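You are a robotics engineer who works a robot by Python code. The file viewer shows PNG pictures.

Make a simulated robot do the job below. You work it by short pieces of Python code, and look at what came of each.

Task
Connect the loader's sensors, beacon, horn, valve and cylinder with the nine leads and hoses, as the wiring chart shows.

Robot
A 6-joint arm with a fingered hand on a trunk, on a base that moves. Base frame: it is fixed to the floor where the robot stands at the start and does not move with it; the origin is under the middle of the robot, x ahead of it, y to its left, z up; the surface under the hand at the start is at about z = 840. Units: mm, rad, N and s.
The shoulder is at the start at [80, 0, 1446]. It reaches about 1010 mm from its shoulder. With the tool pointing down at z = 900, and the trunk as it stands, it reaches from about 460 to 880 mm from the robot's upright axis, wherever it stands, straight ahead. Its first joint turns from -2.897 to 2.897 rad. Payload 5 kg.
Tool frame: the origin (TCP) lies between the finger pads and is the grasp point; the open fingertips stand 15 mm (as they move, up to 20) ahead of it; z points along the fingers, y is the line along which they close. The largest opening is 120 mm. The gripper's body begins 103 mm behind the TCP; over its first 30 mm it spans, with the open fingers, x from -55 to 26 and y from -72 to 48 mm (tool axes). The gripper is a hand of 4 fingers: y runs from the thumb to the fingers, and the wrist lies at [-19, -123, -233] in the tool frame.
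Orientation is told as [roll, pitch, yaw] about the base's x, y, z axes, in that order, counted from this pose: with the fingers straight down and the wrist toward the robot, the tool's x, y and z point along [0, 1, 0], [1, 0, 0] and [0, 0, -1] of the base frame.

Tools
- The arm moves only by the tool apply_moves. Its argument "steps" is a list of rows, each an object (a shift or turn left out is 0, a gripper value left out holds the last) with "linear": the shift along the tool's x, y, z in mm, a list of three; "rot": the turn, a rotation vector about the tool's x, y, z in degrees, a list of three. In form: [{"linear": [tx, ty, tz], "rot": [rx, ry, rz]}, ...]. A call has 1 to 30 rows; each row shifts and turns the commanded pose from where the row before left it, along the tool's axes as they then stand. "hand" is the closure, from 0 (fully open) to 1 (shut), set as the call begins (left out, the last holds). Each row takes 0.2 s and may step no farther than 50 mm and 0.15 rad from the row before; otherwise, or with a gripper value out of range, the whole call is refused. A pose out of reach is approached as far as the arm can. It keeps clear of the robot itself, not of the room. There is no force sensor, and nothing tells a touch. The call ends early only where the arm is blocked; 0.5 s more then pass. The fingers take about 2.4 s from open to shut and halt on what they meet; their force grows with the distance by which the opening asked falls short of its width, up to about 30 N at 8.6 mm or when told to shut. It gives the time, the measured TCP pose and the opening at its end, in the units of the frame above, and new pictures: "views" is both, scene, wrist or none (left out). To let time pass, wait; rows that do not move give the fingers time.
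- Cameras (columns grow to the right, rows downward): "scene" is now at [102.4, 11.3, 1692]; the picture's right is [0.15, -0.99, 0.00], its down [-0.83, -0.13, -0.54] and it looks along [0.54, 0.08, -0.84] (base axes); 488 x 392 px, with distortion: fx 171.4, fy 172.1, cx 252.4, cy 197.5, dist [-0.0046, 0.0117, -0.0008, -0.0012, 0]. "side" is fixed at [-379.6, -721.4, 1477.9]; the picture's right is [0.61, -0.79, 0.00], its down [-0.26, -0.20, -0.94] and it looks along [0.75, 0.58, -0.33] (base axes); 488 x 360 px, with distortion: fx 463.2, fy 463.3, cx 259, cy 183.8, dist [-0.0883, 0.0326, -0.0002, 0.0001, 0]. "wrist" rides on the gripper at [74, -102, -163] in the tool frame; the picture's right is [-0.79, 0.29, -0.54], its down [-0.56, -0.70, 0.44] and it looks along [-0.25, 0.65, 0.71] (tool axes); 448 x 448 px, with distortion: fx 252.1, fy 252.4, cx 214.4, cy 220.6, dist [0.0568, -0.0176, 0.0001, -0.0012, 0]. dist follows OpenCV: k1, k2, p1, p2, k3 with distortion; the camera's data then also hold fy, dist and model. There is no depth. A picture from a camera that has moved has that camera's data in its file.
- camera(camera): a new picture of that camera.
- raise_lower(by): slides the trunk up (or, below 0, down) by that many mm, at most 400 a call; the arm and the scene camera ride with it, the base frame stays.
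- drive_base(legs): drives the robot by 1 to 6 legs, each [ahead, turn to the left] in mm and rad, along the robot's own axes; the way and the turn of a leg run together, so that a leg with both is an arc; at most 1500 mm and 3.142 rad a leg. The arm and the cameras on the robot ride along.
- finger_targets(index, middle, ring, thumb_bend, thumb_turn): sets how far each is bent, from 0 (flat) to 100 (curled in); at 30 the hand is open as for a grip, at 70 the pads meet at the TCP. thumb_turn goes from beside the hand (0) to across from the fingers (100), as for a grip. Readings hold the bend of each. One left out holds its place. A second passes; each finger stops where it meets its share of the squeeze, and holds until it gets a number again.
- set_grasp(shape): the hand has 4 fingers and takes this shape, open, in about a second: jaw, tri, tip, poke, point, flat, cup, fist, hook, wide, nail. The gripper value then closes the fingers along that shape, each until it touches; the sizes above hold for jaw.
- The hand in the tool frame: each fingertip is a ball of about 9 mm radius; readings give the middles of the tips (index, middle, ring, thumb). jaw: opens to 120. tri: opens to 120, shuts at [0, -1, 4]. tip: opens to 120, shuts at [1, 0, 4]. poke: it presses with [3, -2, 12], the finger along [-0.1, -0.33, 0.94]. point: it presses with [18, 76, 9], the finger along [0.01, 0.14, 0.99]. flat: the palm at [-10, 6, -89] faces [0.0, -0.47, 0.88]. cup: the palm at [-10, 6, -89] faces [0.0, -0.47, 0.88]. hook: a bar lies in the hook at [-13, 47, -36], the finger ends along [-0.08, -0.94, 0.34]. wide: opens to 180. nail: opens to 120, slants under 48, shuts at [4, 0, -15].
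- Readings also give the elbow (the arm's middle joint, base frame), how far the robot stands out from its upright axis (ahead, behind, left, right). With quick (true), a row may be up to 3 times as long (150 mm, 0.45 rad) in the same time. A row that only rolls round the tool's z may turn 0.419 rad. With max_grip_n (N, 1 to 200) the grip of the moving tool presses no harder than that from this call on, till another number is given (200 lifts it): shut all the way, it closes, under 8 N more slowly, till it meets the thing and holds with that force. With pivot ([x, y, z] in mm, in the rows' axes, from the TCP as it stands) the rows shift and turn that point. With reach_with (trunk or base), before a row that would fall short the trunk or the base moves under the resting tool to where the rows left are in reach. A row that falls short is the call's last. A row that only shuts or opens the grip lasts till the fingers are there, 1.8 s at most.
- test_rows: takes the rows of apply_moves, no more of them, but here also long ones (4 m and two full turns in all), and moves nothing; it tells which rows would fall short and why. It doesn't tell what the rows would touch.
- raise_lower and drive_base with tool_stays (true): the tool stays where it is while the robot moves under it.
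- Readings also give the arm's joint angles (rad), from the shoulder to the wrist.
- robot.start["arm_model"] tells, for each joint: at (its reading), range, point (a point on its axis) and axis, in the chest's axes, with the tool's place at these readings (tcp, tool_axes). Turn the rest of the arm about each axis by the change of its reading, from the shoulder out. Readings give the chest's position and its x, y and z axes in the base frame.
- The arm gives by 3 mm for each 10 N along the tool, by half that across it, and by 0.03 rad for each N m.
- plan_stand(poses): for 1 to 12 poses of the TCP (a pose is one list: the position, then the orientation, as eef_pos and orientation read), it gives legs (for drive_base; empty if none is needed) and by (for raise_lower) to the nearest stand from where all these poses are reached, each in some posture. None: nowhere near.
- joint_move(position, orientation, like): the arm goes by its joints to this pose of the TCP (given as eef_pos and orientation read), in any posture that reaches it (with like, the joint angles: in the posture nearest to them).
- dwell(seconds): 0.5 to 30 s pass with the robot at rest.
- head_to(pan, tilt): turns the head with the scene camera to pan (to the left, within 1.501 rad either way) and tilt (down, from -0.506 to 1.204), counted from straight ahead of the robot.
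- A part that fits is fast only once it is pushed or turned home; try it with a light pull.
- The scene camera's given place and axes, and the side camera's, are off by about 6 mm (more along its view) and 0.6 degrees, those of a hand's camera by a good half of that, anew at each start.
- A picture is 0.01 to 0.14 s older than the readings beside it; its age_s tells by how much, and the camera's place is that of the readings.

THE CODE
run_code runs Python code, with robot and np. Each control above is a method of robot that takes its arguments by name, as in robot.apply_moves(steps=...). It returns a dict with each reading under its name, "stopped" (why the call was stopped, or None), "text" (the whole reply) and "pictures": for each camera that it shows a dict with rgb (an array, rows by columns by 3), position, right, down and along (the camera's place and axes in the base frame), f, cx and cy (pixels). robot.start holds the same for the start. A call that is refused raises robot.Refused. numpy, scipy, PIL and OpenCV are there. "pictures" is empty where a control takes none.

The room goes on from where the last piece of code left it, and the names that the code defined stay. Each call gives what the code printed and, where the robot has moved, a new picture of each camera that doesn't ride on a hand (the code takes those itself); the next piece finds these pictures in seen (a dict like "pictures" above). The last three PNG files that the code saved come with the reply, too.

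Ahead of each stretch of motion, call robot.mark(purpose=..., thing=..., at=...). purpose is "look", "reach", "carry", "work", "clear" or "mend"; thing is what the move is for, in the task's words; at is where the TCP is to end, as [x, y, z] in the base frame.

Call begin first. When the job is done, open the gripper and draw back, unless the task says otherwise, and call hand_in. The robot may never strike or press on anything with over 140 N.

Request:
begin()

```text
The code runs in /workdir/runs/start0.
t: 0.0
eef_pos: [656.1, 282.9, 1114.6]
orientation: [0.0, 0.001, 0.001]
opening: 119.7
shape: jaw
bend: [30.0, 30.0, 30.0, 30.0, 97.0]
fingertips: [[8.5, 68.1, 4.0], [-13.6, 68.7, 4.8], [-35.5, 68.5, 1.1], [-0.5, -69.6, 1.4]]
joint angles: [-0.525, 0.597, 0.0, 1.778, -0.314, -1.787, 0.363]
elbow: [306.2, 131.9, 1131.9]
trunk travel left (down, up): [-725.0, 115.0]
robot x, y, heading: [0.1, 5.8, -0.001]
stands out: [749.0, 296.0, 373.0, 338.0]
chest position: [-0.8, -0.8, 1446.2]
chest axes: [[1.0, 0.0, -0.0001], [0.0, 1.0, -0.0001], [0.0001, 0.0001, 1.0]]
head pan, tilt: [0.152, 0.995]
at 0 s; pictures: scene, side
```

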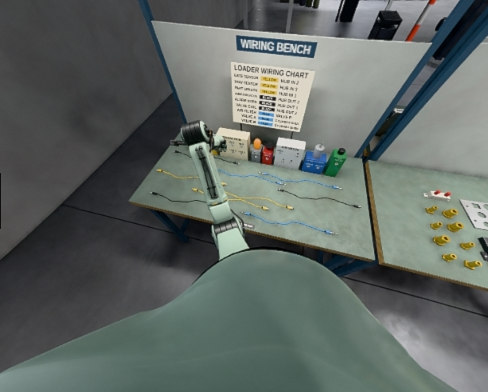

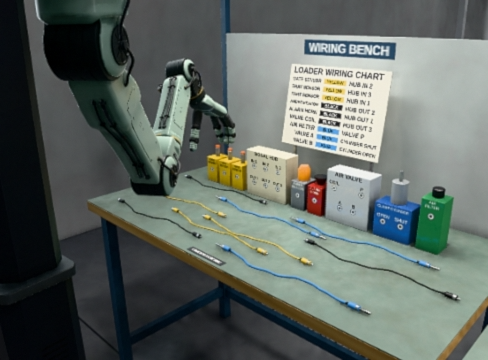

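```python
import cv2, os, json
from PIL import Image
print(robot.start.keys())
print(robot.start['text'])
print(robot.start['arm_model'])
for k,p in robot.start['pictures'].items():
    print(k,{a:b for a,b in p.items() if a!='rgb'})
def save(rgb,name,scale=1,box=None):
    im=Image.fromarray(rgb)
    if box: im=im.crop(box)
    im=im.resize((int(im.width*scale),int(im.height*scale)),Image.BICUBIC)
    im.save(name)
w=robot.camera(camera='wrist')
print(w['text'])
save(w['pictures']['wrist']['rgb'],'w.png',2)
save(robot.start['pictures']['side']['rgb'],'side.png',3.5,(80,30,488,340))
save(robot.start['pictures']['scene']['rgb'],'scene.png',5,(120,30,400,270))
```

```text
dict_keys(['stopped', 'text', 't', 'eef_pos', 'orientation', 'opening', 'shape', 'bend', 'fingertips', 'joint angles', 'elbow', 'trunk travel left (down, up)', 'robot x, y, heading', 'stands out', 'chest position', 'chest axes', 'head pan, tilt', 'pictures', 'arm_model'])
t: 0.0
eef_pos: [656.1, 282.9, 1114.6]
orientation: [0.0, 0.001, 0.001]
opening: 119.7
shape: jaw
bend: [30.0, 30.0, 30.0, 30.0, 97.0]
fingertips: [[8.5, 68.1, 4.0], [-13.6, 68.7, 4.8], [-35.5, 68.5, 1.1], [-0.5, -69.6, 1.4]]
joint angles: [-0.525, 0.597, 0.0, 1.778, -0.314, -1.787, 0.363]
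elbow: [306.2, 131.9, 1131.9]
trunk travel left (down, up): [-725.0, 115.0]
robot x, y, heading: [0.1, 5.8, -0.001]
stands out: [749.0, 296.0, 373.0, 338.0]
chest position: [-0.8, -0.8, 1446.2]
chest axes: [[1.0, 0.0, -0.0001], [0.0, 1.0, -0.0001], [0.0001, 0.0001, 1.0]]
head pan, tilt: [0.152, 0.995]
{'at': [-0.52465, 0.5969, 0.0, 1.77849, -0.31364, -1.78652, 0.36355], 'range': [[-2.86234, 2.86234], [-1.15192, 2.16421], [0.0, 0.0], [0.03491, 2.56563], [-2.86234, 2.86234], [-2.00713, 2.00713], [-3.00197, 3.00197]], 'point': [[79.9, -0.2, 105.1], [79.9, -0.1, 0.1], [139.3, 34.2, -100.9], [305.6, 130.5, -314.9], [395.1, 182.3, -263.3], [533.8, 262.5, -96.8], [575.9, 262.5, -152.7]], 'axis': [[0.0001, 0.0001, -1.0], [0.5008, -0.8655, 0.0], [0.0, 0.0, 0.0], [0.5008, -0.8655, 0.0], [0.6001, 0.3472, 0.7206], [0.284, -0.9347, 0.2139], [0.602, 0.0002, -0.7985]], 'slides': [False, False, False, False, False, False, False], 'tcp': [656.7, 282.0, -329.7], 'tool_axes': [[-0.0001, 1.0, 0.0002], [1.0, 0.0001, 0.0002], [0.0002, 0.0002, -1.0]]}
scene {'position': array([ 102.4,   11.3, 1692. ]), 'right': array([ 1.517e-01, -9.884e-01,  1.000e-04]), 'down': array([-0.8293, -0.1273, -0.5441]), 'along': array([ 0.5379,  0.0825, -0.839 ]), 'f': 171.4, 'cx': 252.4, 'cy': 197.5, 'fy': 172.1, 'dist': array([-0.0046,  0.0117, -0.0008, -0.0012,  0.    ]), 'model': 'radial', 'age_s': 0.045}
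wrist {'position': array([ 554.8,  355.7, 1278.2]), 'right': array([ 0.2877, -0.7893,  0.5426]), 'down': array([-0.6995, -0.5601, -0.4438]), 'along': array([ 0.6542, -0.2518, -0.7132]), 'f': 252.1, 'cx': 214.4, 'cy': 220.6, 'fy': 252.4, 'dist': array([ 0.0568, -0.0176,  0.0001, -0.0012,  0.    ]), 'model': 'radial', 'age_s': 0.045}
side {'position': array([-379.6, -721.4, 1477.9]), 'right': array([ 0.6107, -0.7919,  0.    ]), 'down': array([-0.2624, -0.2024, -0.9435]), 'along': array([ 0.7471,  0.5762, -0.3314]), 'f': 463.2, 'cx': 259.0, 'cy': 183.8, 'fy': 463.3, 'dist': array([-0.0883,  0.0326, -0.0002,  0.0001,  0.    ]), 'model': 'radial', 'age_s': 0.025}
taken
at 0 s; pictures: w.png, side.png, scene.png
```

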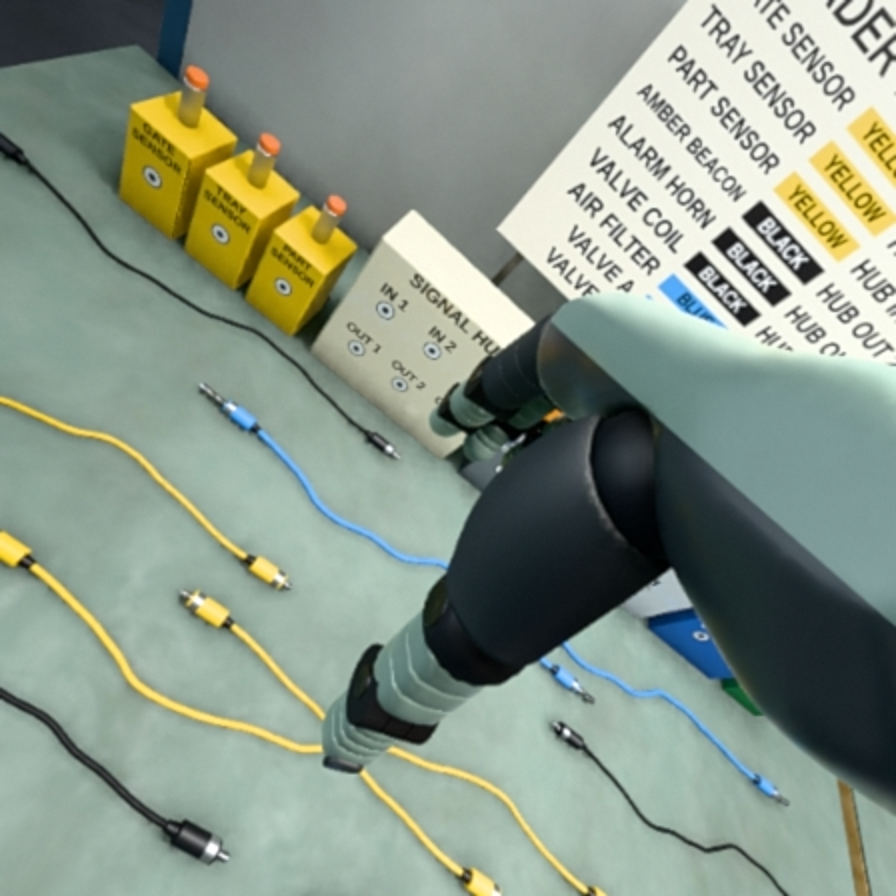

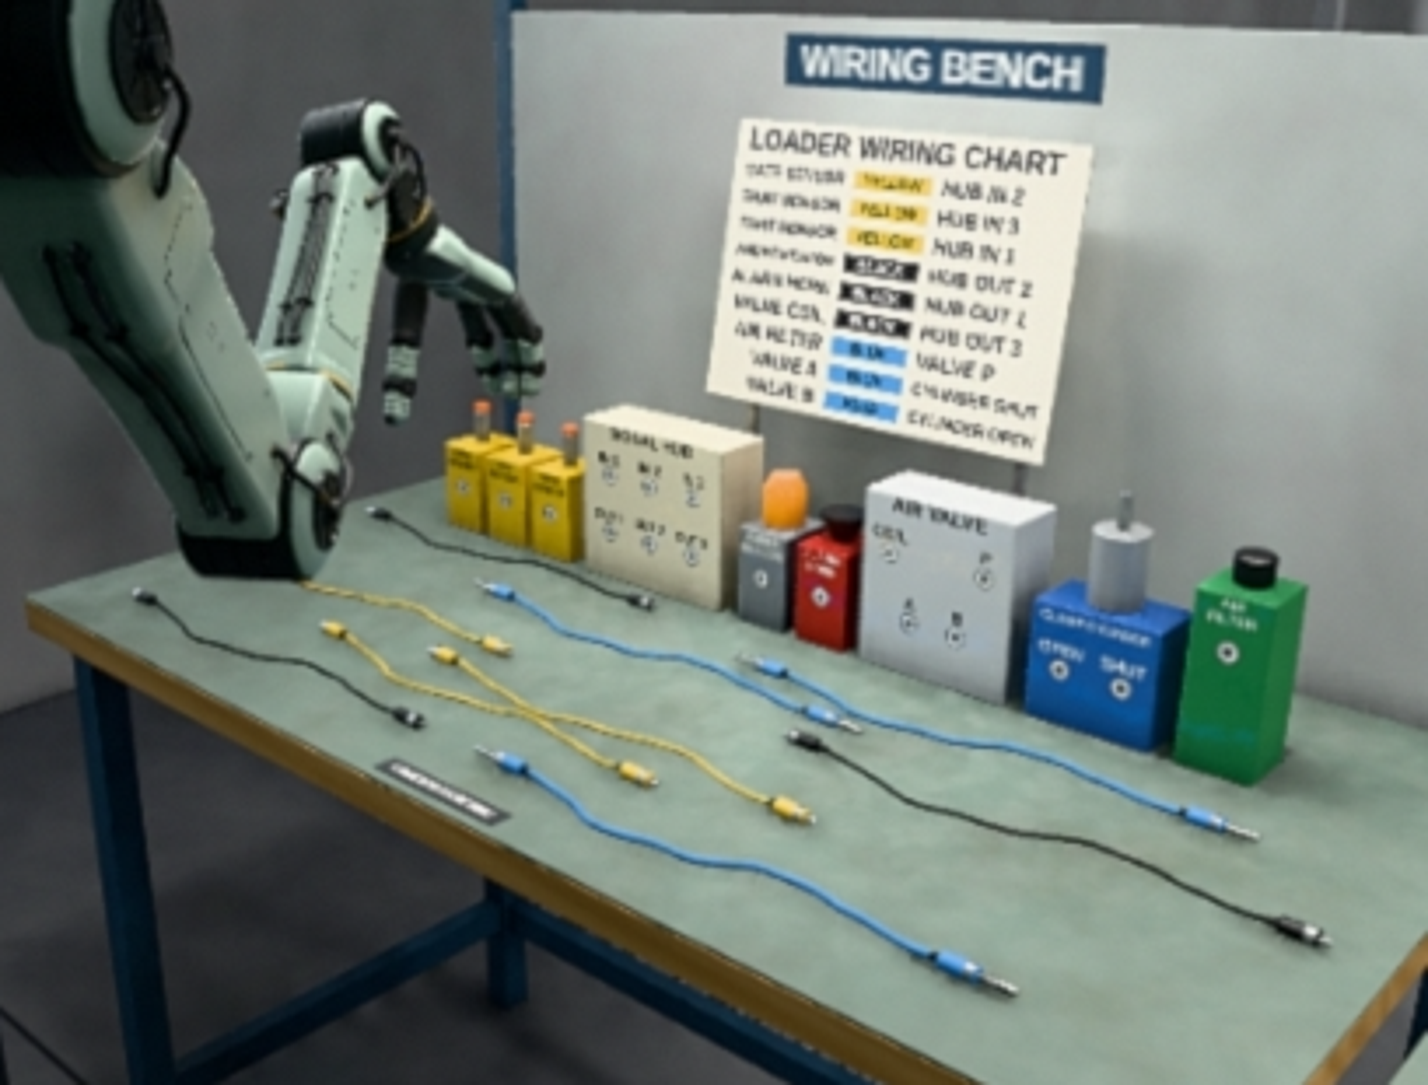

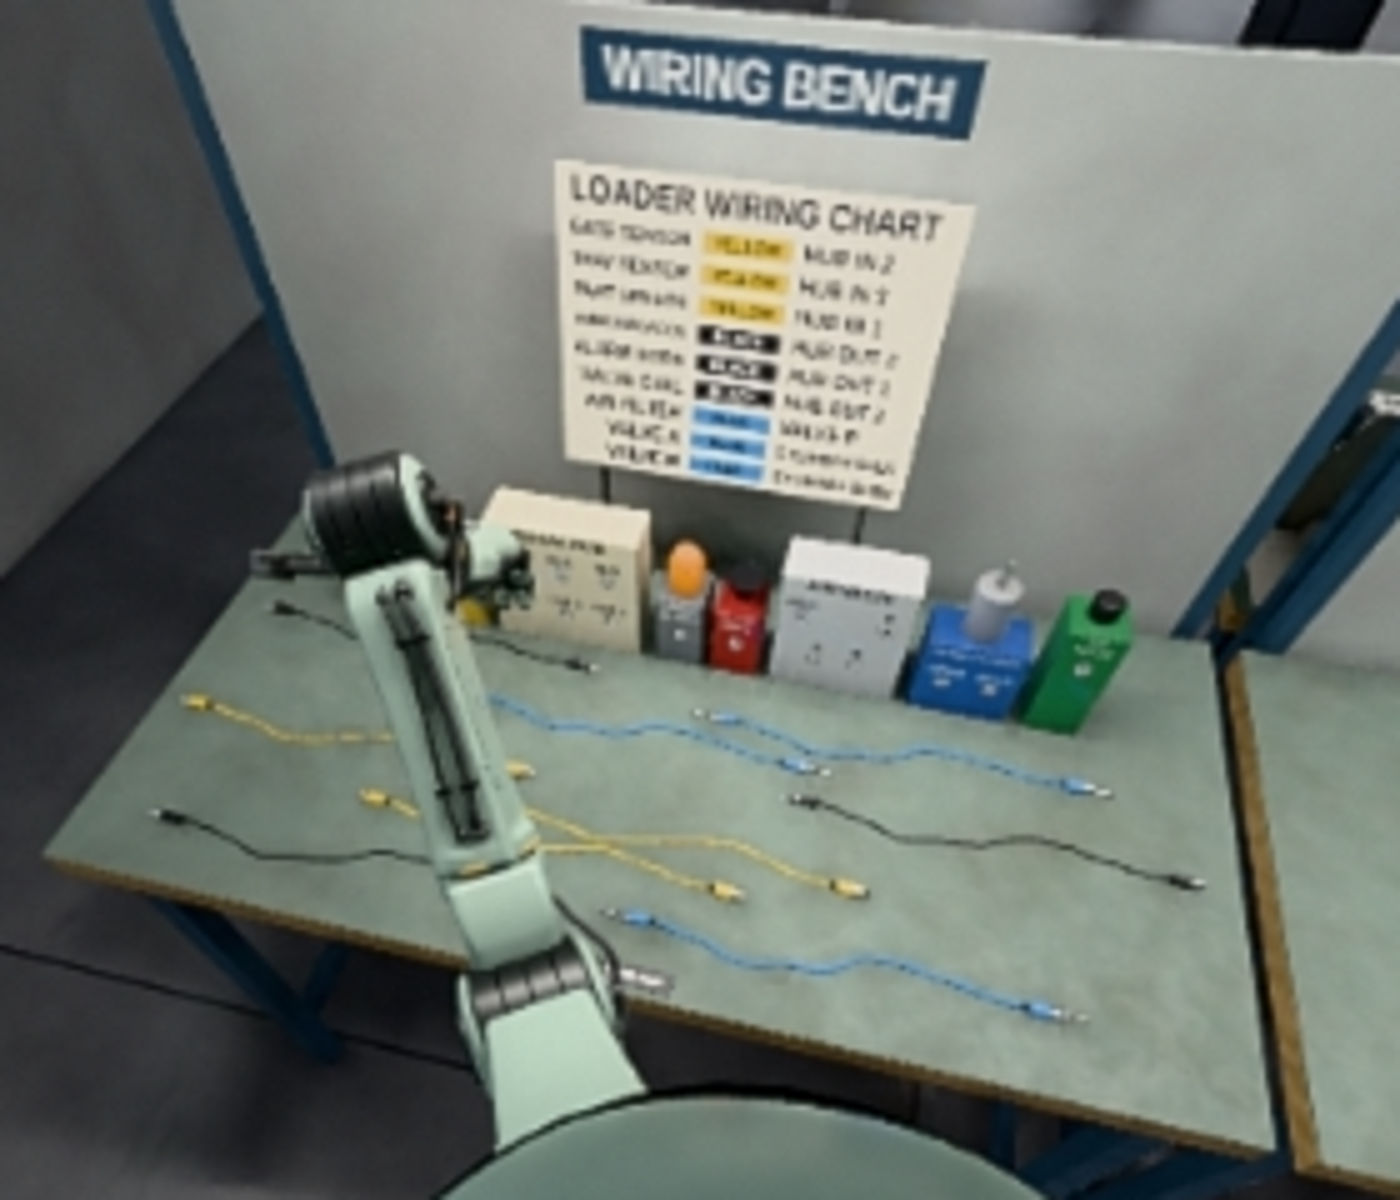

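```python
from scipy.spatial.transform import Rotation as Rot
from scipy.optimize import least_squares
np.set_printoptions(precision=1,suppress=True,linewidth=160)
def Kof(p): return np.array([[p['f'],0,p['cx']],[0,p['fy'],p['cy']],[0,0,1.]])
def Rof(p):
    R=np.array([p['right'],p['down'],p['along']],float)
    u,s,vt=np.linalg.svd(R); return u@vt
def proj(p,X):
    X=np.atleast_2d(np.array(X,float)); c=(X-p['position'])@Rof(p).T
    x=c[:,0]/c[:,2]; y=c[:,1]/c[:,2]; k1,k2,p1,p2,k3=p['dist']; r2=x*x+y*y
    d=1+k1*r2+k2*r2*r2+k3*r2**3
    xd=x*d+2*p1*x*y+p2*(r2+2*x*x); yd=y*d+p1*(r2+2*y*y)+2*p2*x*y
    return np.c_[p['f']*xd+p['cx'],p['fy']*yd+p['cy']]
def ray(p,uv):
    n=cv2.undistortPointsIter(np.array([[uv]],float),Kof(p),np.array(p['dist'],float),None,None,(3,50,1e-9))[0,0]
    d=Rof(p).T@np.array([n[0],n[1],1]); return np.array(p['position'],float),d/np.linalg.norm(d)
def onplane(p,uv,val,ax=2):
    o,d=ray(p,uv); return o+d*(val-o[ax])/d[ax]
def tri(obs):
    A=np.zeros((3,3));b=np.zeros(3)
    for p,uv in obs:
        o,d=ray(p,uv); M=np.eye(3)-np.outer(d,d); A+=M; b+=M@o
    X=np.linalg.solve(A,b)
    return X,[np.round(proj(p,X)[0]-uv,1).tolist() for p,uv in obs]
def rect(p,origin,ex,ey,w,h,s):
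    # picture resampled on a plane; s px per mm
    uu,vv=np.meshgrid(np.arange(int(w*s))/s,np.arange(int(h*s))/s)
    X=np.array(origin,float)+uu[...,None]*np.array(ex,float)+vv[...,None]*np.array(ey,float)
    q=proj(p,X.reshape(-1,3)).reshape(uu.shape+(2,)).astype(np.float32)
    front=((X-p['position'])@Rof(p)[2]>0)
    q[~front]=-100
    return cv2.remap(p['rgb'],q[...,0],q[...,1],cv2.INTER_CUBIC)
def topview(p,z,x0,x1,y0,y1,s,grid=50):
    im=rect(p,[x1,y1,z],[0,-1,0],[-1,0,0],y1-y0,x1-x0,s).copy()
    ov=im.copy()
    for x in np.arange(np.ceil(x0/grid)*grid,x1+1,grid):
        v=int(round((x1-x)*s)); cv2.line(ov,(0,v),(im.shape[1],v),(255,255,255),1); cv2.putText(im,'%d'%x,(2,v-2),0,0.45,(255,0,0),1)
    for y in np.arange(np.ceil(y0/grid)*grid,y1+1,grid):
        u=int(round((y1-y)*s)); cv2.line(ov,(u,0),(u,im.shape[0]),(255,255,255),1); cv2.putText(im,'%d'%y,(u+2,12),0,0.45,(255,0,0),1)
    return cv2.addWeighted(im,0.78,ov,0.22,0)
S0=robot.start['pictures']
for k in ['scene','side','wrist']:
    Image.fromarray(topview(S0[k],845,300,1100,-700,800,1.0,100)).save('top_%s.png'%k)
```

```text
at 0 s; pictures: top_scene.png, top_side.png, top_wrist.png
```

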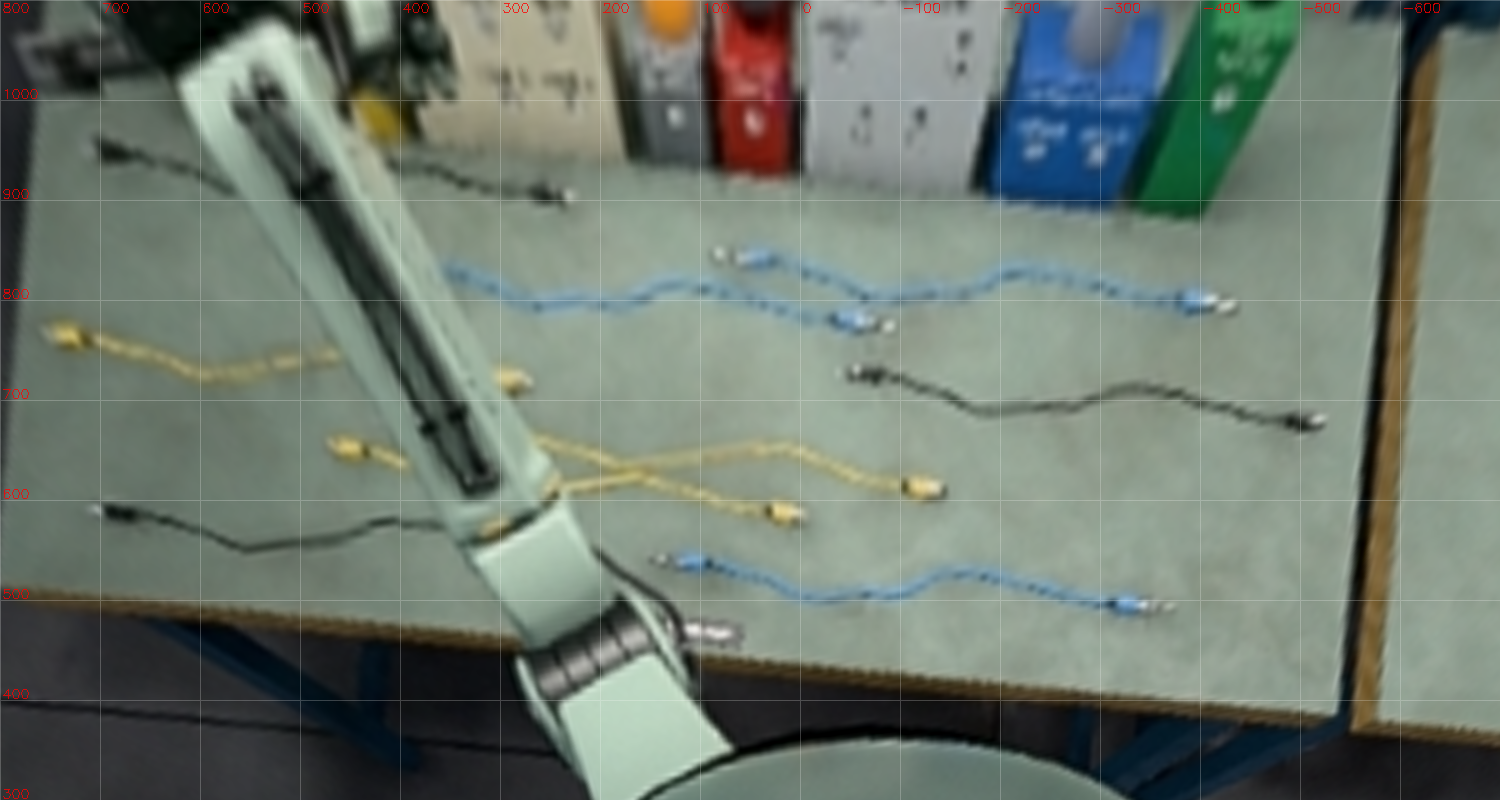

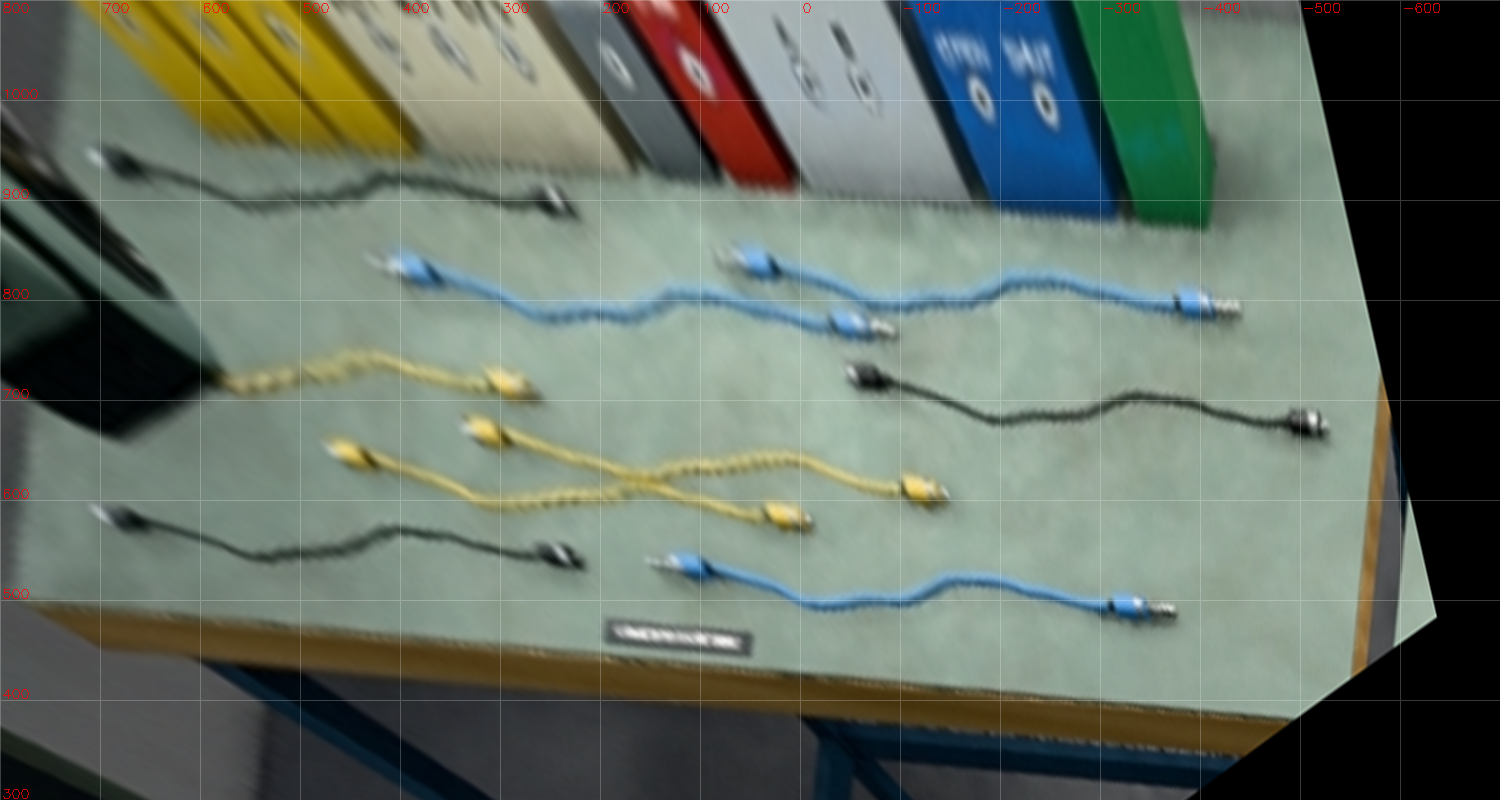

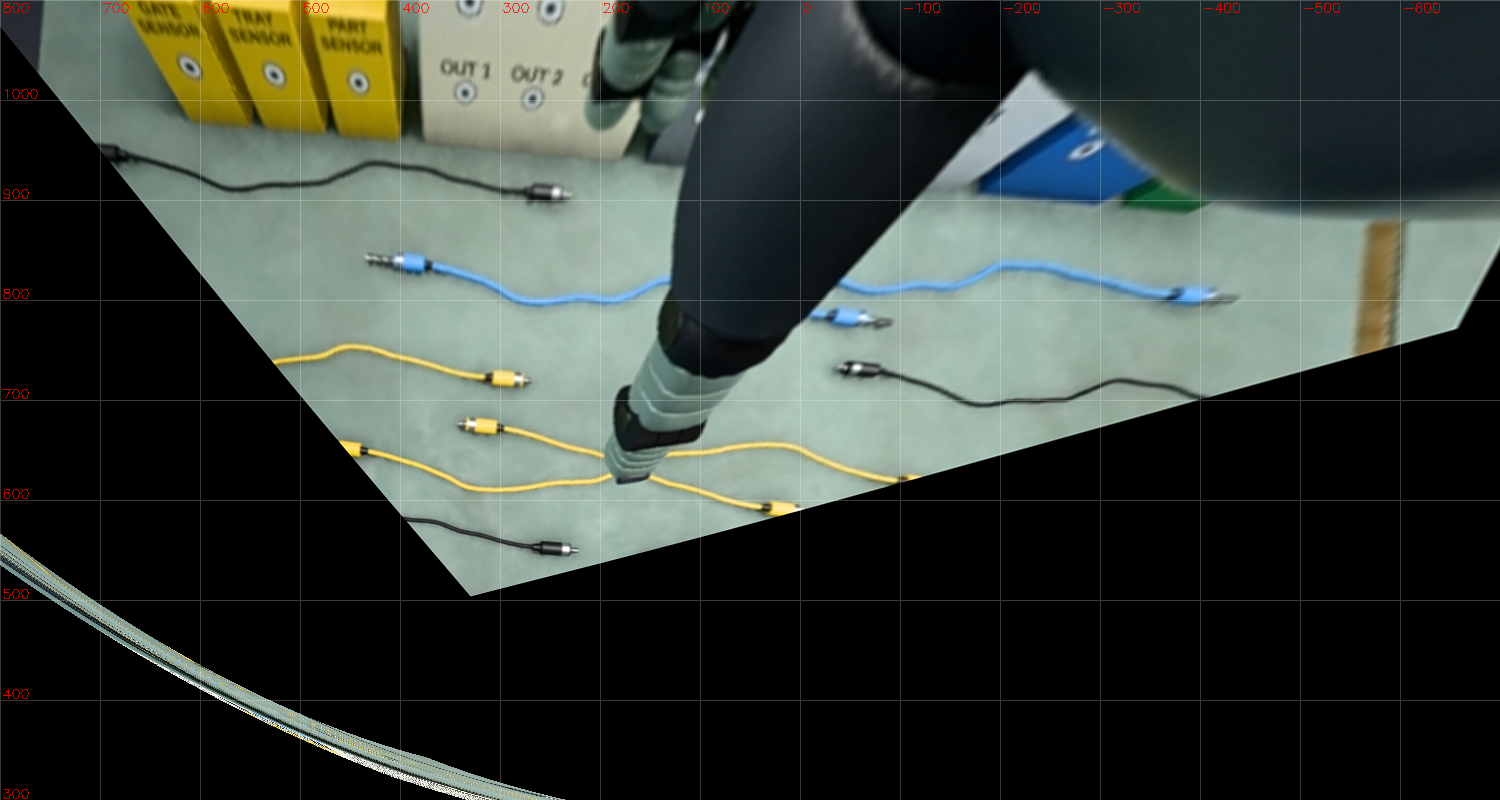

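```python
import time
def grab(cam,n=1):
    ps=[robot.camera(camera=cam)['pictures'][cam] for i in range(n)]
    p=dict(ps[0]); p['rgb']=np.clip(np.mean([q['rgb'].astype(float) for q in ps],0)+0.5,0,255).astype(np.uint8)
    return p,ps
W0,ps=grab('wrist',4); print(np.std(ps[0]['rgb'].astype(float)-ps[1]['rgb']))
D0,ps=grab('side',4); print(np.std(ps[0]['rgb'].astype(float)-ps[1]['rgb']))
C0,ps=grab('scene',4)
th=np.radians(-5.2)
U=np.array([np.cos(th),np.sin(th),0]); V=np.array([-np.sin(th),np.cos(th),0]); Z=np.array([0,0,1.])
ims=[]
for c in [(720,290,847),(676,320,847),(906,250,847),(550,240,847),(838,400,847),(730,-60,847)]:
    ims.append(rect(W0,np.array(c)+45*V+20*U,-V,-U,90,40,6))
Image.fromarray(np.vstack([np.hstack(ims[0:2]),np.hstack(ims[2:4]),np.hstack(ims[4:6])])).save('plugs.png')
a=rect(D0,np.array([465,120,840])+100*V+30*U,-V,-U,200,60,6)
b=rect(D0,np.array([945,250,840])+100*U+500*Z+80*V,-V,-Z,480,360,2.5)
Image.fromarray(np.vstack([a,b])).save('label.png')
a=rect(W0,np.array([950,280,840])+400*V+200*Z,-V,-Z,600,220,2.5)
b=rect(D0,np.array([938,280,840])+400*V+200*Z,-V,-Z,600,220,2.5)
c=rect(D0,np.array([938,280,840])-150*V+200*Z,-V,-Z,600,220,2.5)
Image.fromarray(np.vstack([a,b,c])).save('faces.png')
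```

```text
2.437501384125391
1.0793320230468877
at 0 s; pictures: plugs.png, label.png, faces.png
```

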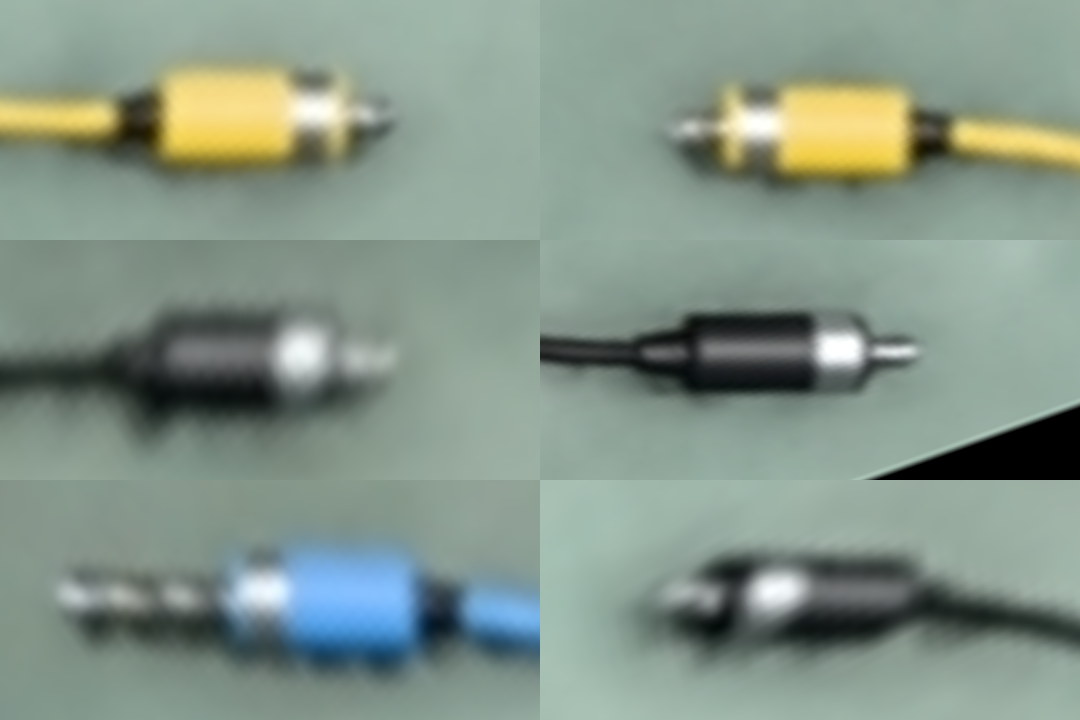

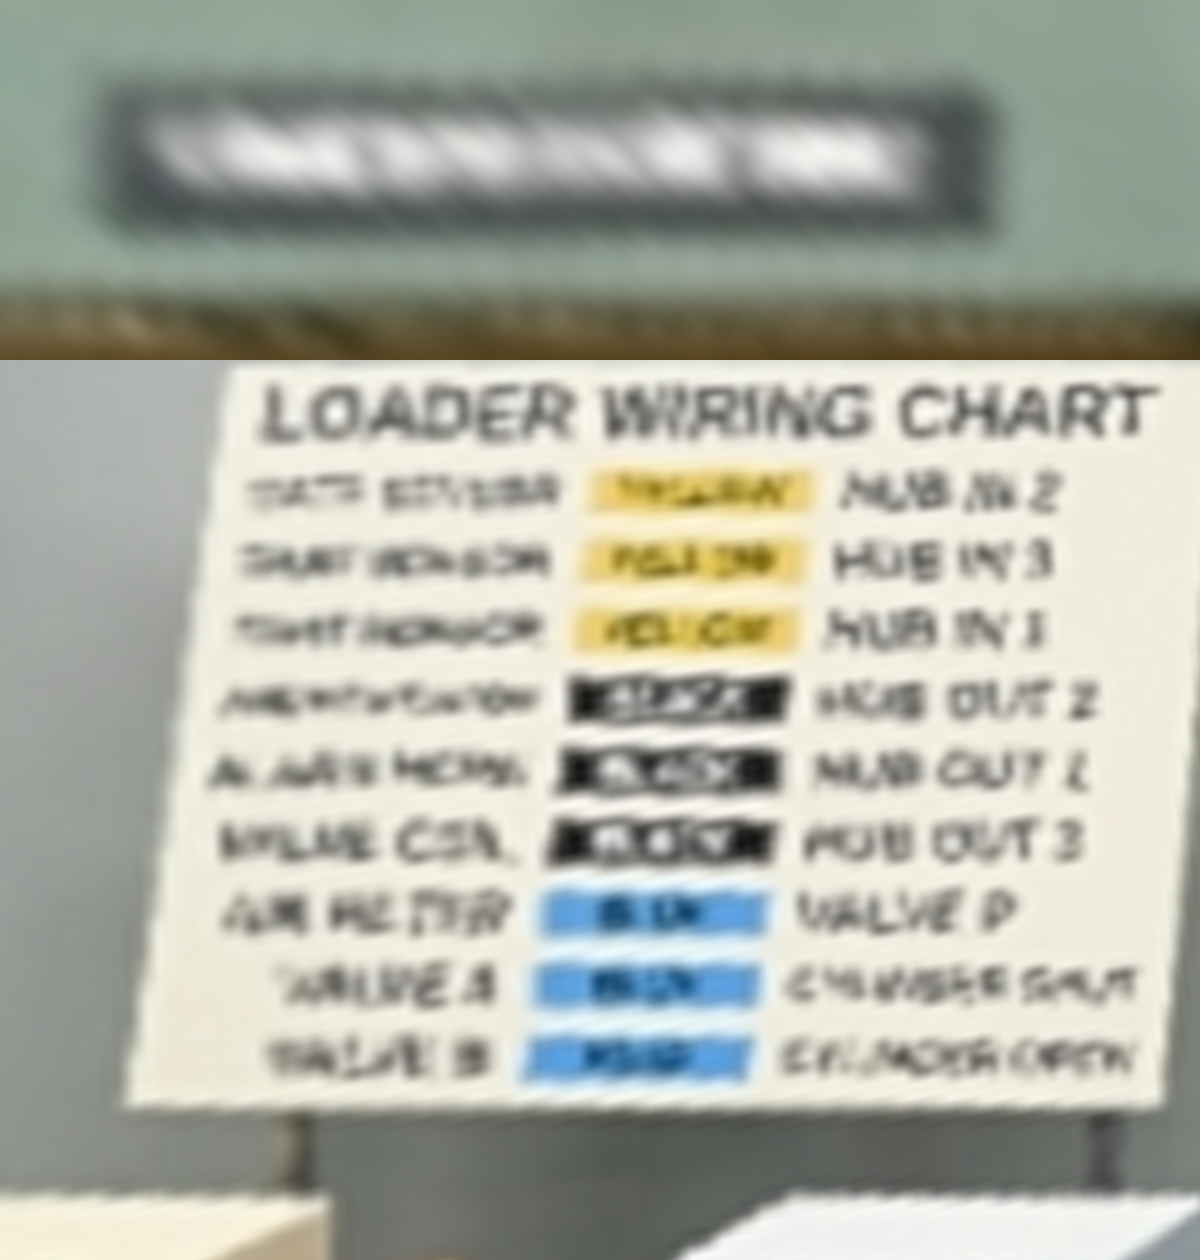

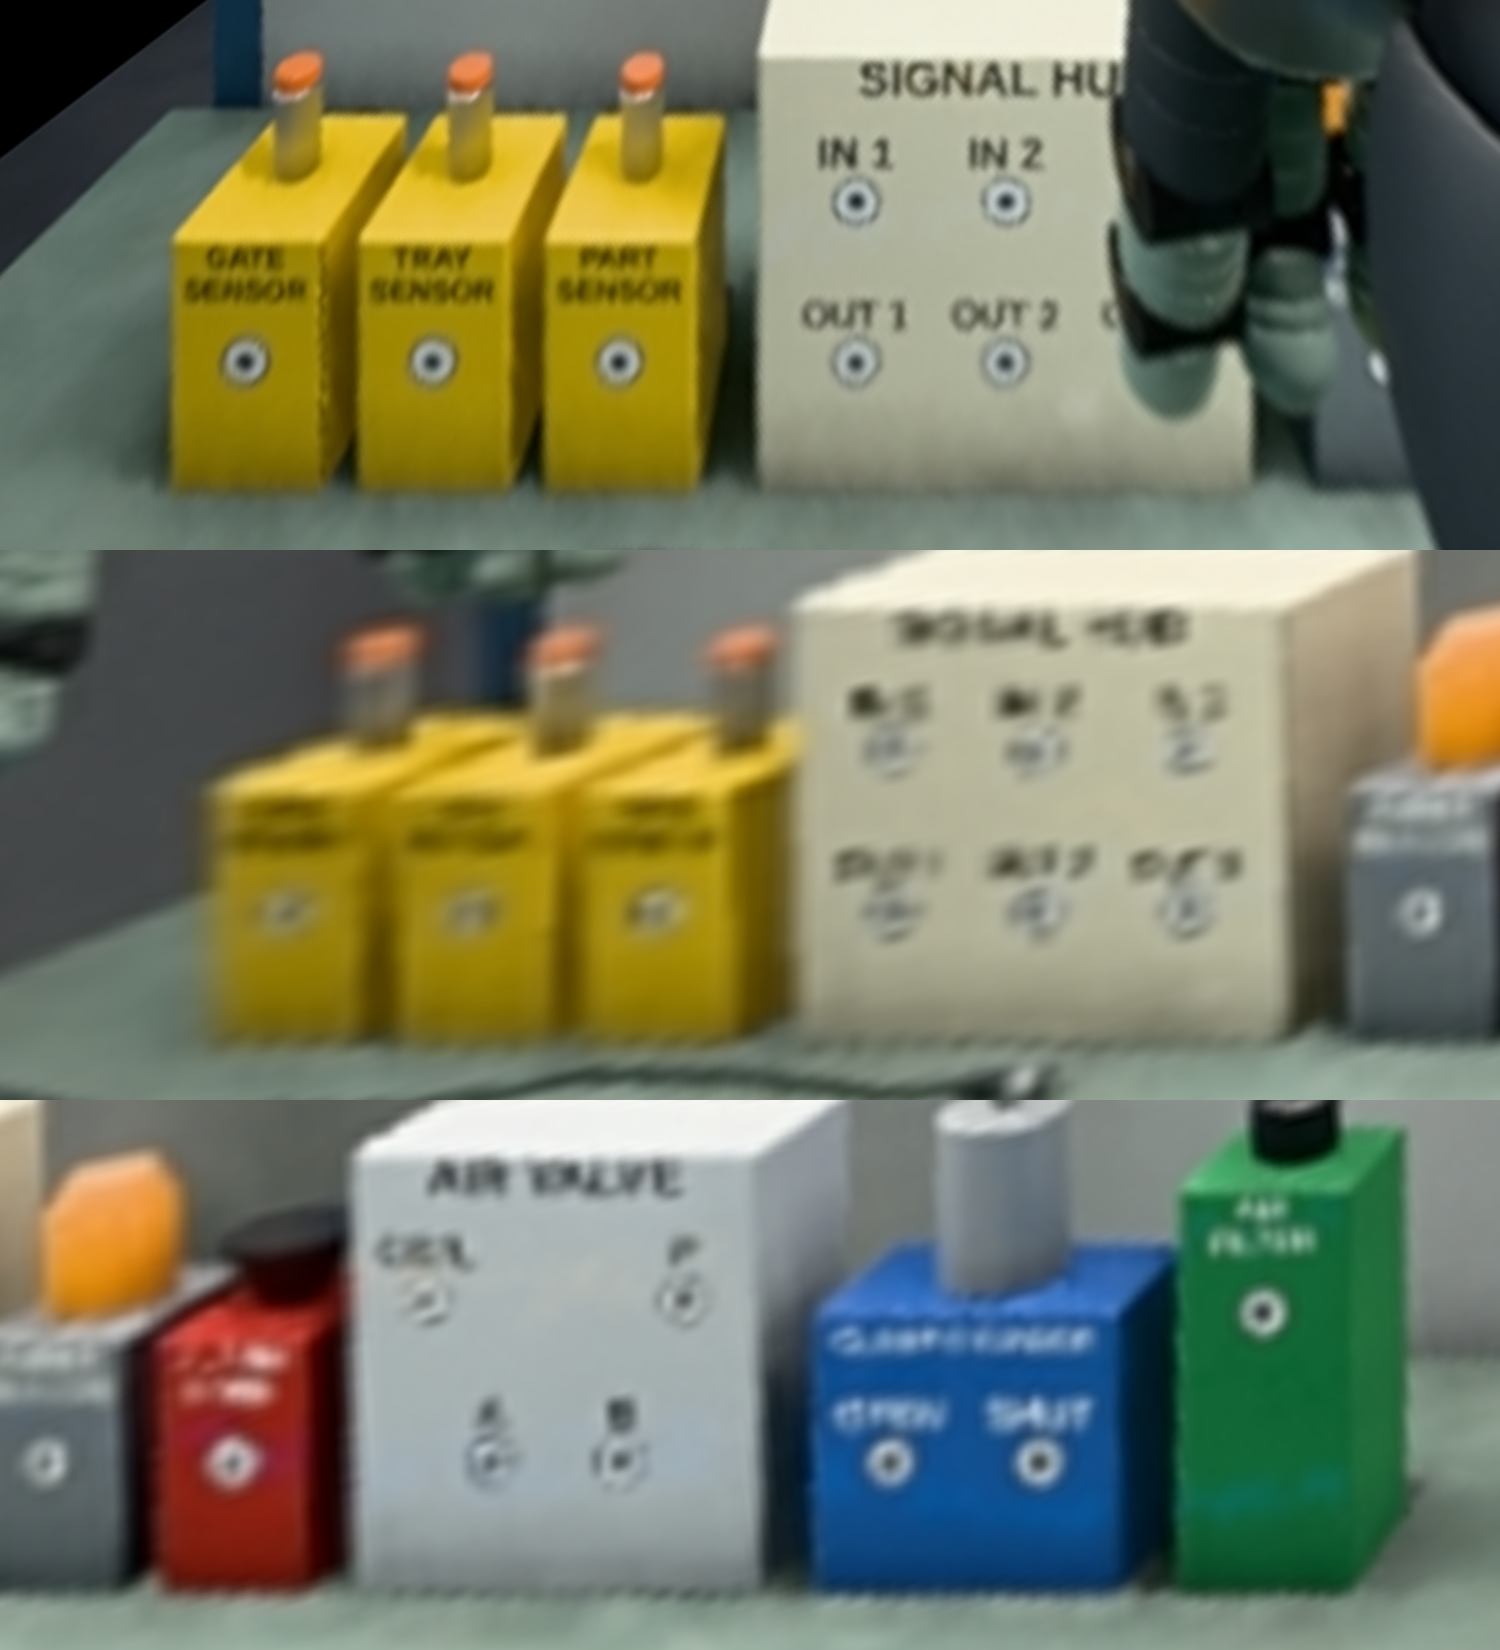

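```python
AM=robot.start['arm_model']
qa=np.array(AM['at']); qr=np.array(AM['range']); JP=np.array(AM['point']); JA=np.array(AM['axis'])
T0=np.eye(4); T0[:3,:3]=np.array(AM['tool_axes']).T; T0[:3,3]=AM['tcp']
IDX=[0,1,3,4,5,6]
def rodr(a,t):
    a=a/np.linalg.norm(a); K=np.array([[0,-a[2],a[1]],[a[2],0,-a[0]],[-a[1],a[0],0]])
    return np.eye(3)+np.sin(t)*K+(1-np.cos(t))*K@K
def fk(q,full=False):
    R=np.eye(3); t=np.zeros(3); pts=[];axs=[]
    for i in IDX:
        pts.append(R@JP[i]+t); axs.append(R@JA[i])
        Ri=rodr(JA[i],q[i]-qa[i]); ti=JP[i]-Ri@JP[i]
        t=R@ti+t; R=R@Ri
    Rt=R@T0[:3,:3]; pt=R@T0[:3,3]+t
    return (pt,Rt,np.array(pts),np.array(axs)) if full else (pt,Rt)
def ik(p,R,q0,it=40):
    q=np.array(q0,float)
    for k in range(it):
        pt,Rt,pts,axs=fk(q,True)
        e=np.r_[(p-pt)/300,cv2.Rodrigues(R@Rt.T)[0][:,0]]
        n=np.linalg.norm(e)
        if n<2e-4: break
        J=np.vstack([np.cross(axs,pt-pts).T/300,axs.T])
        dq=J.T@np.linalg.solve(J@J.T+(1e-4+0.01*min(n,1))*np.eye(6),e)
        m=np.abs(dq).max()
        if m>0.5: dq*=0.5/m
        q[IDX]+=dq
    return q,n
R0=np.array([[0,1,0],[1,0,0],[0,0,-1.]]).T
def R_of(o): return Rot.from_euler('xyz',o).as_matrix()@R0
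def o_of(R): return Rot.from_matrix(R@R0.T).as_euler('xyz')
print(fk(qa,True)[2]); print(fk(np.zeros(7),True))
def Rgrip(psi,tilt,roll=0):
    # plug points along heading psi (deg); hand leans back over the cable by tilt; roll about the plug's axis
    a=np.array([np.cos(np.radians(psi)),np.sin(np.radians(psi)),0]); t=np.radians(tilt)
    x=a*np.cos(t)+Z*np.sin(t); z=a*np.sin(t)-Z*np.cos(t); y=np.cross(z,x)
    return rodr(a,np.radians(roll))@np.array([x,y,z]).T
WR=fk(qa,True)[2][4]; wt=T0[:3,:3].T@(WR-T0[:3,3]); print('wrist in tool',wt)
def ik_all(p,R):
    # p,R in chest frame; elbow-down solutions with both wrist branches
    w=p+R@wt; out=[]
    d=w-np.array([79.9,0,0]); L1=408.8; L2=342.0; D=np.linalg.norm(d)
    if D>L1+L2-2: return out
    az=np.arctan2(d[1],d[0]); el=np.arctan2(np.hypot(d[0],d[1]),-d[2])
    a1=np.arccos(np.clip((L1*L1+D*D-L2*L2)/(2*L1*D),-1,1)); b=np.pi-np.arccos(np.clip((L1*L1+L2*L2-D*D)/(2*L1*L2),-1,1))
    q=np.array([-az,el-a1-0.095,0,b+0.03,0,0,0])
    for s in [(0,-1.2,0),(1.5,-1.2,-1.5),(-1.5,-1.2,1.5),(0,1.2,0),(1.5,1.2,-1.5),(-1.5,1.2,1.5)]:
        q[4:]=s; qq,n=ik(p,R,q)
        if n<1e-3:
            qq=(qq+np.pi)%(2*np.pi)-np.pi
            q2=qq.copy(); q2[4]+=np.pi; q2[5]*=-1; q2[6]+=np.pi; q2=(q2+np.pi)%(2*np.pi)-np.pi
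            q2,n2=ik(p,R,q2); q2=(q2+np.pi)%(2*np.pi)-np.pi
            return sorted([qq,q2],key=lambda q:q[5])
    return out
def margin(q): return min(min(q[i]-qr[i,0],qr[i,1]-q[i]) for i in IDX)
np.set_printoptions(precision=2)
for tilt in [0,30,45]:
  for psi in [-135,-95,-45,-5,45,85,135,180]:
    s=ik_all(np.array([650,0,850-1400.]),Rgrip(psi,tilt))
    print(tilt,psi,[(q,round(margin(q),2)) for q in s])
```

```text
[[  79.9   -0.2  105.1]
 [  79.9   -0.1    0.1]
 [ 305.6  130.5 -314.9]
 [ 395.1  182.3 -263.3]
 [ 533.8  262.5  -96.8]
 [ 575.9  262.5 -152.7]]
(array([   37.7,    19.4, -1006.9]), array([[ 0. ,  0.8, -0.6],
       [ 1. , -0. ,  0. ],
       [ 0. , -0.6, -0.8]]), array([[  79.9,   -0.2,  105.1],
       [  79.9,   -0.1,    0.1],
       [ 118.5,   -0.1, -407. ],
       [  79.8,   -0.1, -515.9],
       [  79.8,   -0.1, -747. ],
       [  79.8,   -0.1, -816.9]]), array([[ 0.,  0., -1.],
       [-0., -1., -0.],
       [-0., -1., -0.],
       [ 0.,  0., -1.],
       [-0., -1., -0.],
       [ 0.,  0., -1.]]))
wrist in tool [ -19.4 -122.9 -232.9]
0 -135 [(array([ 0.11,  0.93,  0.  ,  0.45,  0.41, -1.88, -2.44]), np.float64(0.12)), (array([ 0.11,  0.93,  0.  ,  0.45, -2.73,  1.88,  0.7 ]), np.float64(0.12))]
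0 -95 []
0 -45 [(array([-0.16,  0.78,  0.  ,  0.75, -0.41, -2.04,  2.42]), np.float64(-0.03)), (array([-0.16,  0.78,  0.  ,  0.75,  2.73,  2.04, -0.72]), np.float64(-0.03))]
0 -5 [(array([-0.22,  0.51,  0.  ,  1.23, -0.65, -1.89,  1.71]), np.float64(0.12)), (array([-0.22,  0.51,  0.  ,  1.23,  2.49,  1.89, -1.43]), np.float64(0.12))]
0 45 [(array([-0.15,  0.25,  0.  ,  1.63, -0.51, -1.48,  0.88]), np.float64(0.53)), (array([-0.15,  0.25,  0.  ,  1.63,  2.63,  1.48, -2.26]), np.float64(0.23))]
0 85 [(array([ 0.02,  0.18,  0.  ,  1.72, -0.04, -1.26,  0.07]), np.float64(0.74)), (array([ 0.02,  0.18,  0.  ,  1.72,  3.1 ,  1.26, -3.07]), np.float64(-0.24))]
0 135 [(array([ 0.2 ,  0.33,  0.  ,  1.51,  0.53, -1.47, -0.94]), np.float64(0.54)), (array([ 0.2 ,  0.33,  0.  ,  1.51, -2.61,  1.47,  2.2 ]), np.float64(0.25))]
0 180 [(array([ 0.21,  0.59,  0.  ,  1.09,  0.65, -1.78, -1.67]), np.float64(0.23)), (array([ 0.21,  0.59,  0.  ,  1.09, -2.5 ,  1.78,  1.47]), np.float64(0.23))]
30 -135 []
30 -95 []
30 -45 [(array([-0.31,  0.57,  0.  ,  1.02, -0.74, -1.94,  2.7 ]), np.float64(0.07)), (array([-0.31,  0.57,  0.  ,  1.02,  2.4 ,  1.94, -0.44]), np.float64(0.07))]
30 -5 [(array([-0.29,  0.22,  0.  ,  1.55, -0.78, -1.56,  2.05]), np.float64(0.44)), (array([-0.29,  0.22,  0.  ,  1.55,  2.36,  1.56, -1.1 ]), np.float64(0.44))]
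30 45 [(array([ 0.02,  0.03,  0.  ,  1.8 , -0.15, -1.03,  0.97]), np.float64(0.77)), (array([ 0.02,  0.03,  0.  ,  1.8 ,  2.99,  1.03, -2.17]), np.float64(-0.13))]
30 85 [(array([ 0.27,  0.18,  0.  ,  1.6 ,  0.57, -1.21, -0.05]), np.float64(0.8)), (array([ 0.27,  0.18,  0.  ,  1.6 , -2.57,  1.21,  3.09]), np.float64(-0.09))]
30 135 [(array([ 0.3 ,  0.61,  0.  ,  0.93,  0.8 , -1.63, -0.9 ]), np.float64(0.38)), (array([ 0.3 ,  0.61,  0.  ,  0.93, -2.34,  1.63,  2.24]), np.float64(0.38))]
30 180 []
45 -135 []
45 -95 []
45 -45 [(array([-0.38,  0.52,  0.  ,  0.97, -0.91, -1.86,  2.91]), np.float64(0.09)), (array([-0.38,  0.52,  0.  ,  0.97,  2.23,  1.86, -0.23]), np.float64(0.15))]
45 -5 [(array([-0.33,  0.11,  0.  ,  1.58, -0.92, -1.36,  2.31]), np.float64(0.64)), (array([-0.33,  0.11,  0.  ,  1.58,  2.22,  1.36, -0.83]), np.float64(0.64))]
45 45 [(array([ 0.11, -0.05,  0.  ,  1.76,  0.09, -0.74,  0.92]), np.float64(0.8)), (array([ 0.11, -0.05,  0.  ,  1.76, -3.05,  0.74, -2.23]), np.float64(-0.18))]
45 85 [(array([ 0.37,  0.21,  0.  ,  1.45,  0.87, -1.19, -0.14]), np.float64(0.81)), (array([ 0.37,  0.21,  0.  ,  1.45, -2.27,  1.19,  3.  ]), np.float64(0.0))]
45 135 []
45 180 []
at 0 s; pictures: none, as the robot has not moved
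```

```python
SH=np.array([79.9,0,0]); L1=np.hypot(38.6,407.0); L2=np.hypot(38.7,340.0); o1=np.arctan2(38.6,407.0); o2=np.arctan2(38.7,340.)
_,Rz0=fk(np.zeros(7))
def Ry(t): return rodr(np.array([0,-1.,0]),t)
def Rzz(t): return rodr(np.array([0,0,-1.]),t)
def ika(p,R):
    w=p+R@wt; d=w-SH; D=np.linalg.norm(d)
    if D>L1+L2-3 or D<200: return []
    az=np.arctan2(d[1],d[0]); el=np.arctan2(np.hypot(d[0],d[1]),-d[2])
    a1=np.arccos((L1*L1+D*D-L2*L2)/(2*L1*D)); b=np.pi-np.arccos((L1*L1+L2*L2-D*D)/(2*L1*L2))
    q0=-az; q1=el-a1-o1; q3=b+o1+o2
    M=(Rzz(q0)@Ry(q1+q3)).T@R@Rz0.T   # = Rzz(q4) Ry(q5) Rzz(q6)
    A,B,C=Rot.from_matrix(M).as_euler('ZYZ')
    wrap=lambda x:(x+np.pi)%(2*np.pi)-np.pi
    return [np.array([q0,q1,0,q3,-A,-B,-C]),np.array([q0,q1,0,q3,wrap(-A+np.pi),B,wrap(-C+np.pi)])]
print(ika(*fk(qa)),qa)
for tilt in [0,20,35]:
  print('tilt',tilt)
  for psi in [-135,-95,-75,-60,-45,-25,-5,45,85,135,180]:
    row=[]
    for H in [1555,1500,1446,1380,1320]:
        ok=[]
        for r in range(300,1000,10):
            s=ika(np.array([r+80,0,848.-H]),Rgrip(psi,tilt))
            if s and margin(s[0])>0.04 and fk(s[0],True)[2][2][2]+H>840+110: ok.append(r)
        row.append((ok[0],ok[-1]) if ok else None)
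    print(psi,row)
for uv in [(75,268),(60,200),(52,100),(68,350)]:
    o,d=ray(D0,uv); t=-(o[:2]@d[:2])/(d[:2]@d[:2]); X=o+t*d; print(uv,X,np.hypot(*X[:2]))
```

```text
[array([-0.52,  0.6 ,  0.  ,  1.78, -0.31, -1.79,  0.36]), array([-0.52,  0.6 ,  0.  ,  1.78,  2.83,  1.79, -2.78])] [-0.52  0.6   0.    1.78 -0.31 -1.79  0.36]
tilt 0
-135 [(340, 470), (460, 510), (520, 540), (580, 580), None]
-95 [None, None, None, None, None]
-75 [None, (490, 490), None, None, None]
-60 [(410, 470), (490, 510), (540, 550), None, None]
-45 [(390, 490), (490, 530), (550, 570), (600, 600), None]
-25 [(300, 530), (440, 570), (530, 600), (600, 640), (650, 660)]
-5 [(300, 570), (300, 610), (430, 640), (550, 680), (620, 700)]
45 [(300, 670), (300, 710), (300, 740), (300, 780), (590, 800)]
85 [(300, 700), (300, 740), (300, 770), (300, 800), (620, 830)]
135 [(300, 640), (300, 680), (300, 710), (300, 750), (560, 770)]
180 [(300, 540), (300, 580), (330, 620), (480, 650), (560, 670)]
tilt 20
-135 [(360, 400), (430, 440), None, None, None]
-95 [(390, 420), (460, 460), None, None, None]
-75 [None, None, None, None, None]
-60 [None, (470, 480), (540, 550), (600, 600), None]
-45 [(300, 520), (440, 560), (530, 600), (600, 640), (650, 660)]
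-25 [(300, 570), (300, 620), (410, 650), (530, 690), (610, 720)]
-5 [(300, 630), (300, 670), (300, 710), (310, 750), (570, 770)]
45 [(300, 710), (300, 760), (300, 790), (300, 830), (660, 850)]
85 [(300, 680), (300, 720), (300, 760), (300, 800), (630, 820)]
135 [(300, 550), (300, 600), (300, 630), (300, 670), (500, 700)]
180 [(300, 440), (360, 490), (460, 530), (530, 560), (580, 590)]
tilt 35
-135 [(320, 330), None, None, None, None]
-95 [(350, 370), None, None, None, None]
-75 [(360, 420), (450, 470), (510, 510), None, None]
-60 [(460, 460), None, None, None, None]
-45 [None, (380, 510), (480, 590), (570, 640), (630, 670)]
-25 [(300, 580), (300, 630), (300, 670), (410, 710), (560, 740)]
-5 [(300, 650), (300, 700), (300, 740), (300, 780), (630, 810)]
45 [(300, 720), (300, 770), (300, 810), (300, 850), (300, 880)]
85 [(300, 640), (300, 690), (300, 730), (300, 780), (630, 800)]
135 [(300, 470), (300, 520), (300, 570), (380, 610), (470, 640)]
180 [(300, 360), (380, 410), (450, 450), None, None]
(75, 268) [   0.14   -0.08 1053.  ] 0.16297149549075832
(60, 200) [  -6.31    3.25 1188.76] 7.099104763950845
(52, 100) [   2.55   -1.35 1361.59] 2.889271268352553
(68, 350) [-33.83  15.87 879.93] 37.36482824446912
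at 0 s; pictures: none, as the robot has not moved
```

```python
def gam(rgb,g=0.55): return (255*(rgb/255.)**g).astype(np.uint8)
save(gam(C0['rgb']),'a.png',4,(100,170,420,330))
save(gam(D0['rgb']),'b.png',2.8)
```

```text
at 0 s; pictures: a.png, b.png
```

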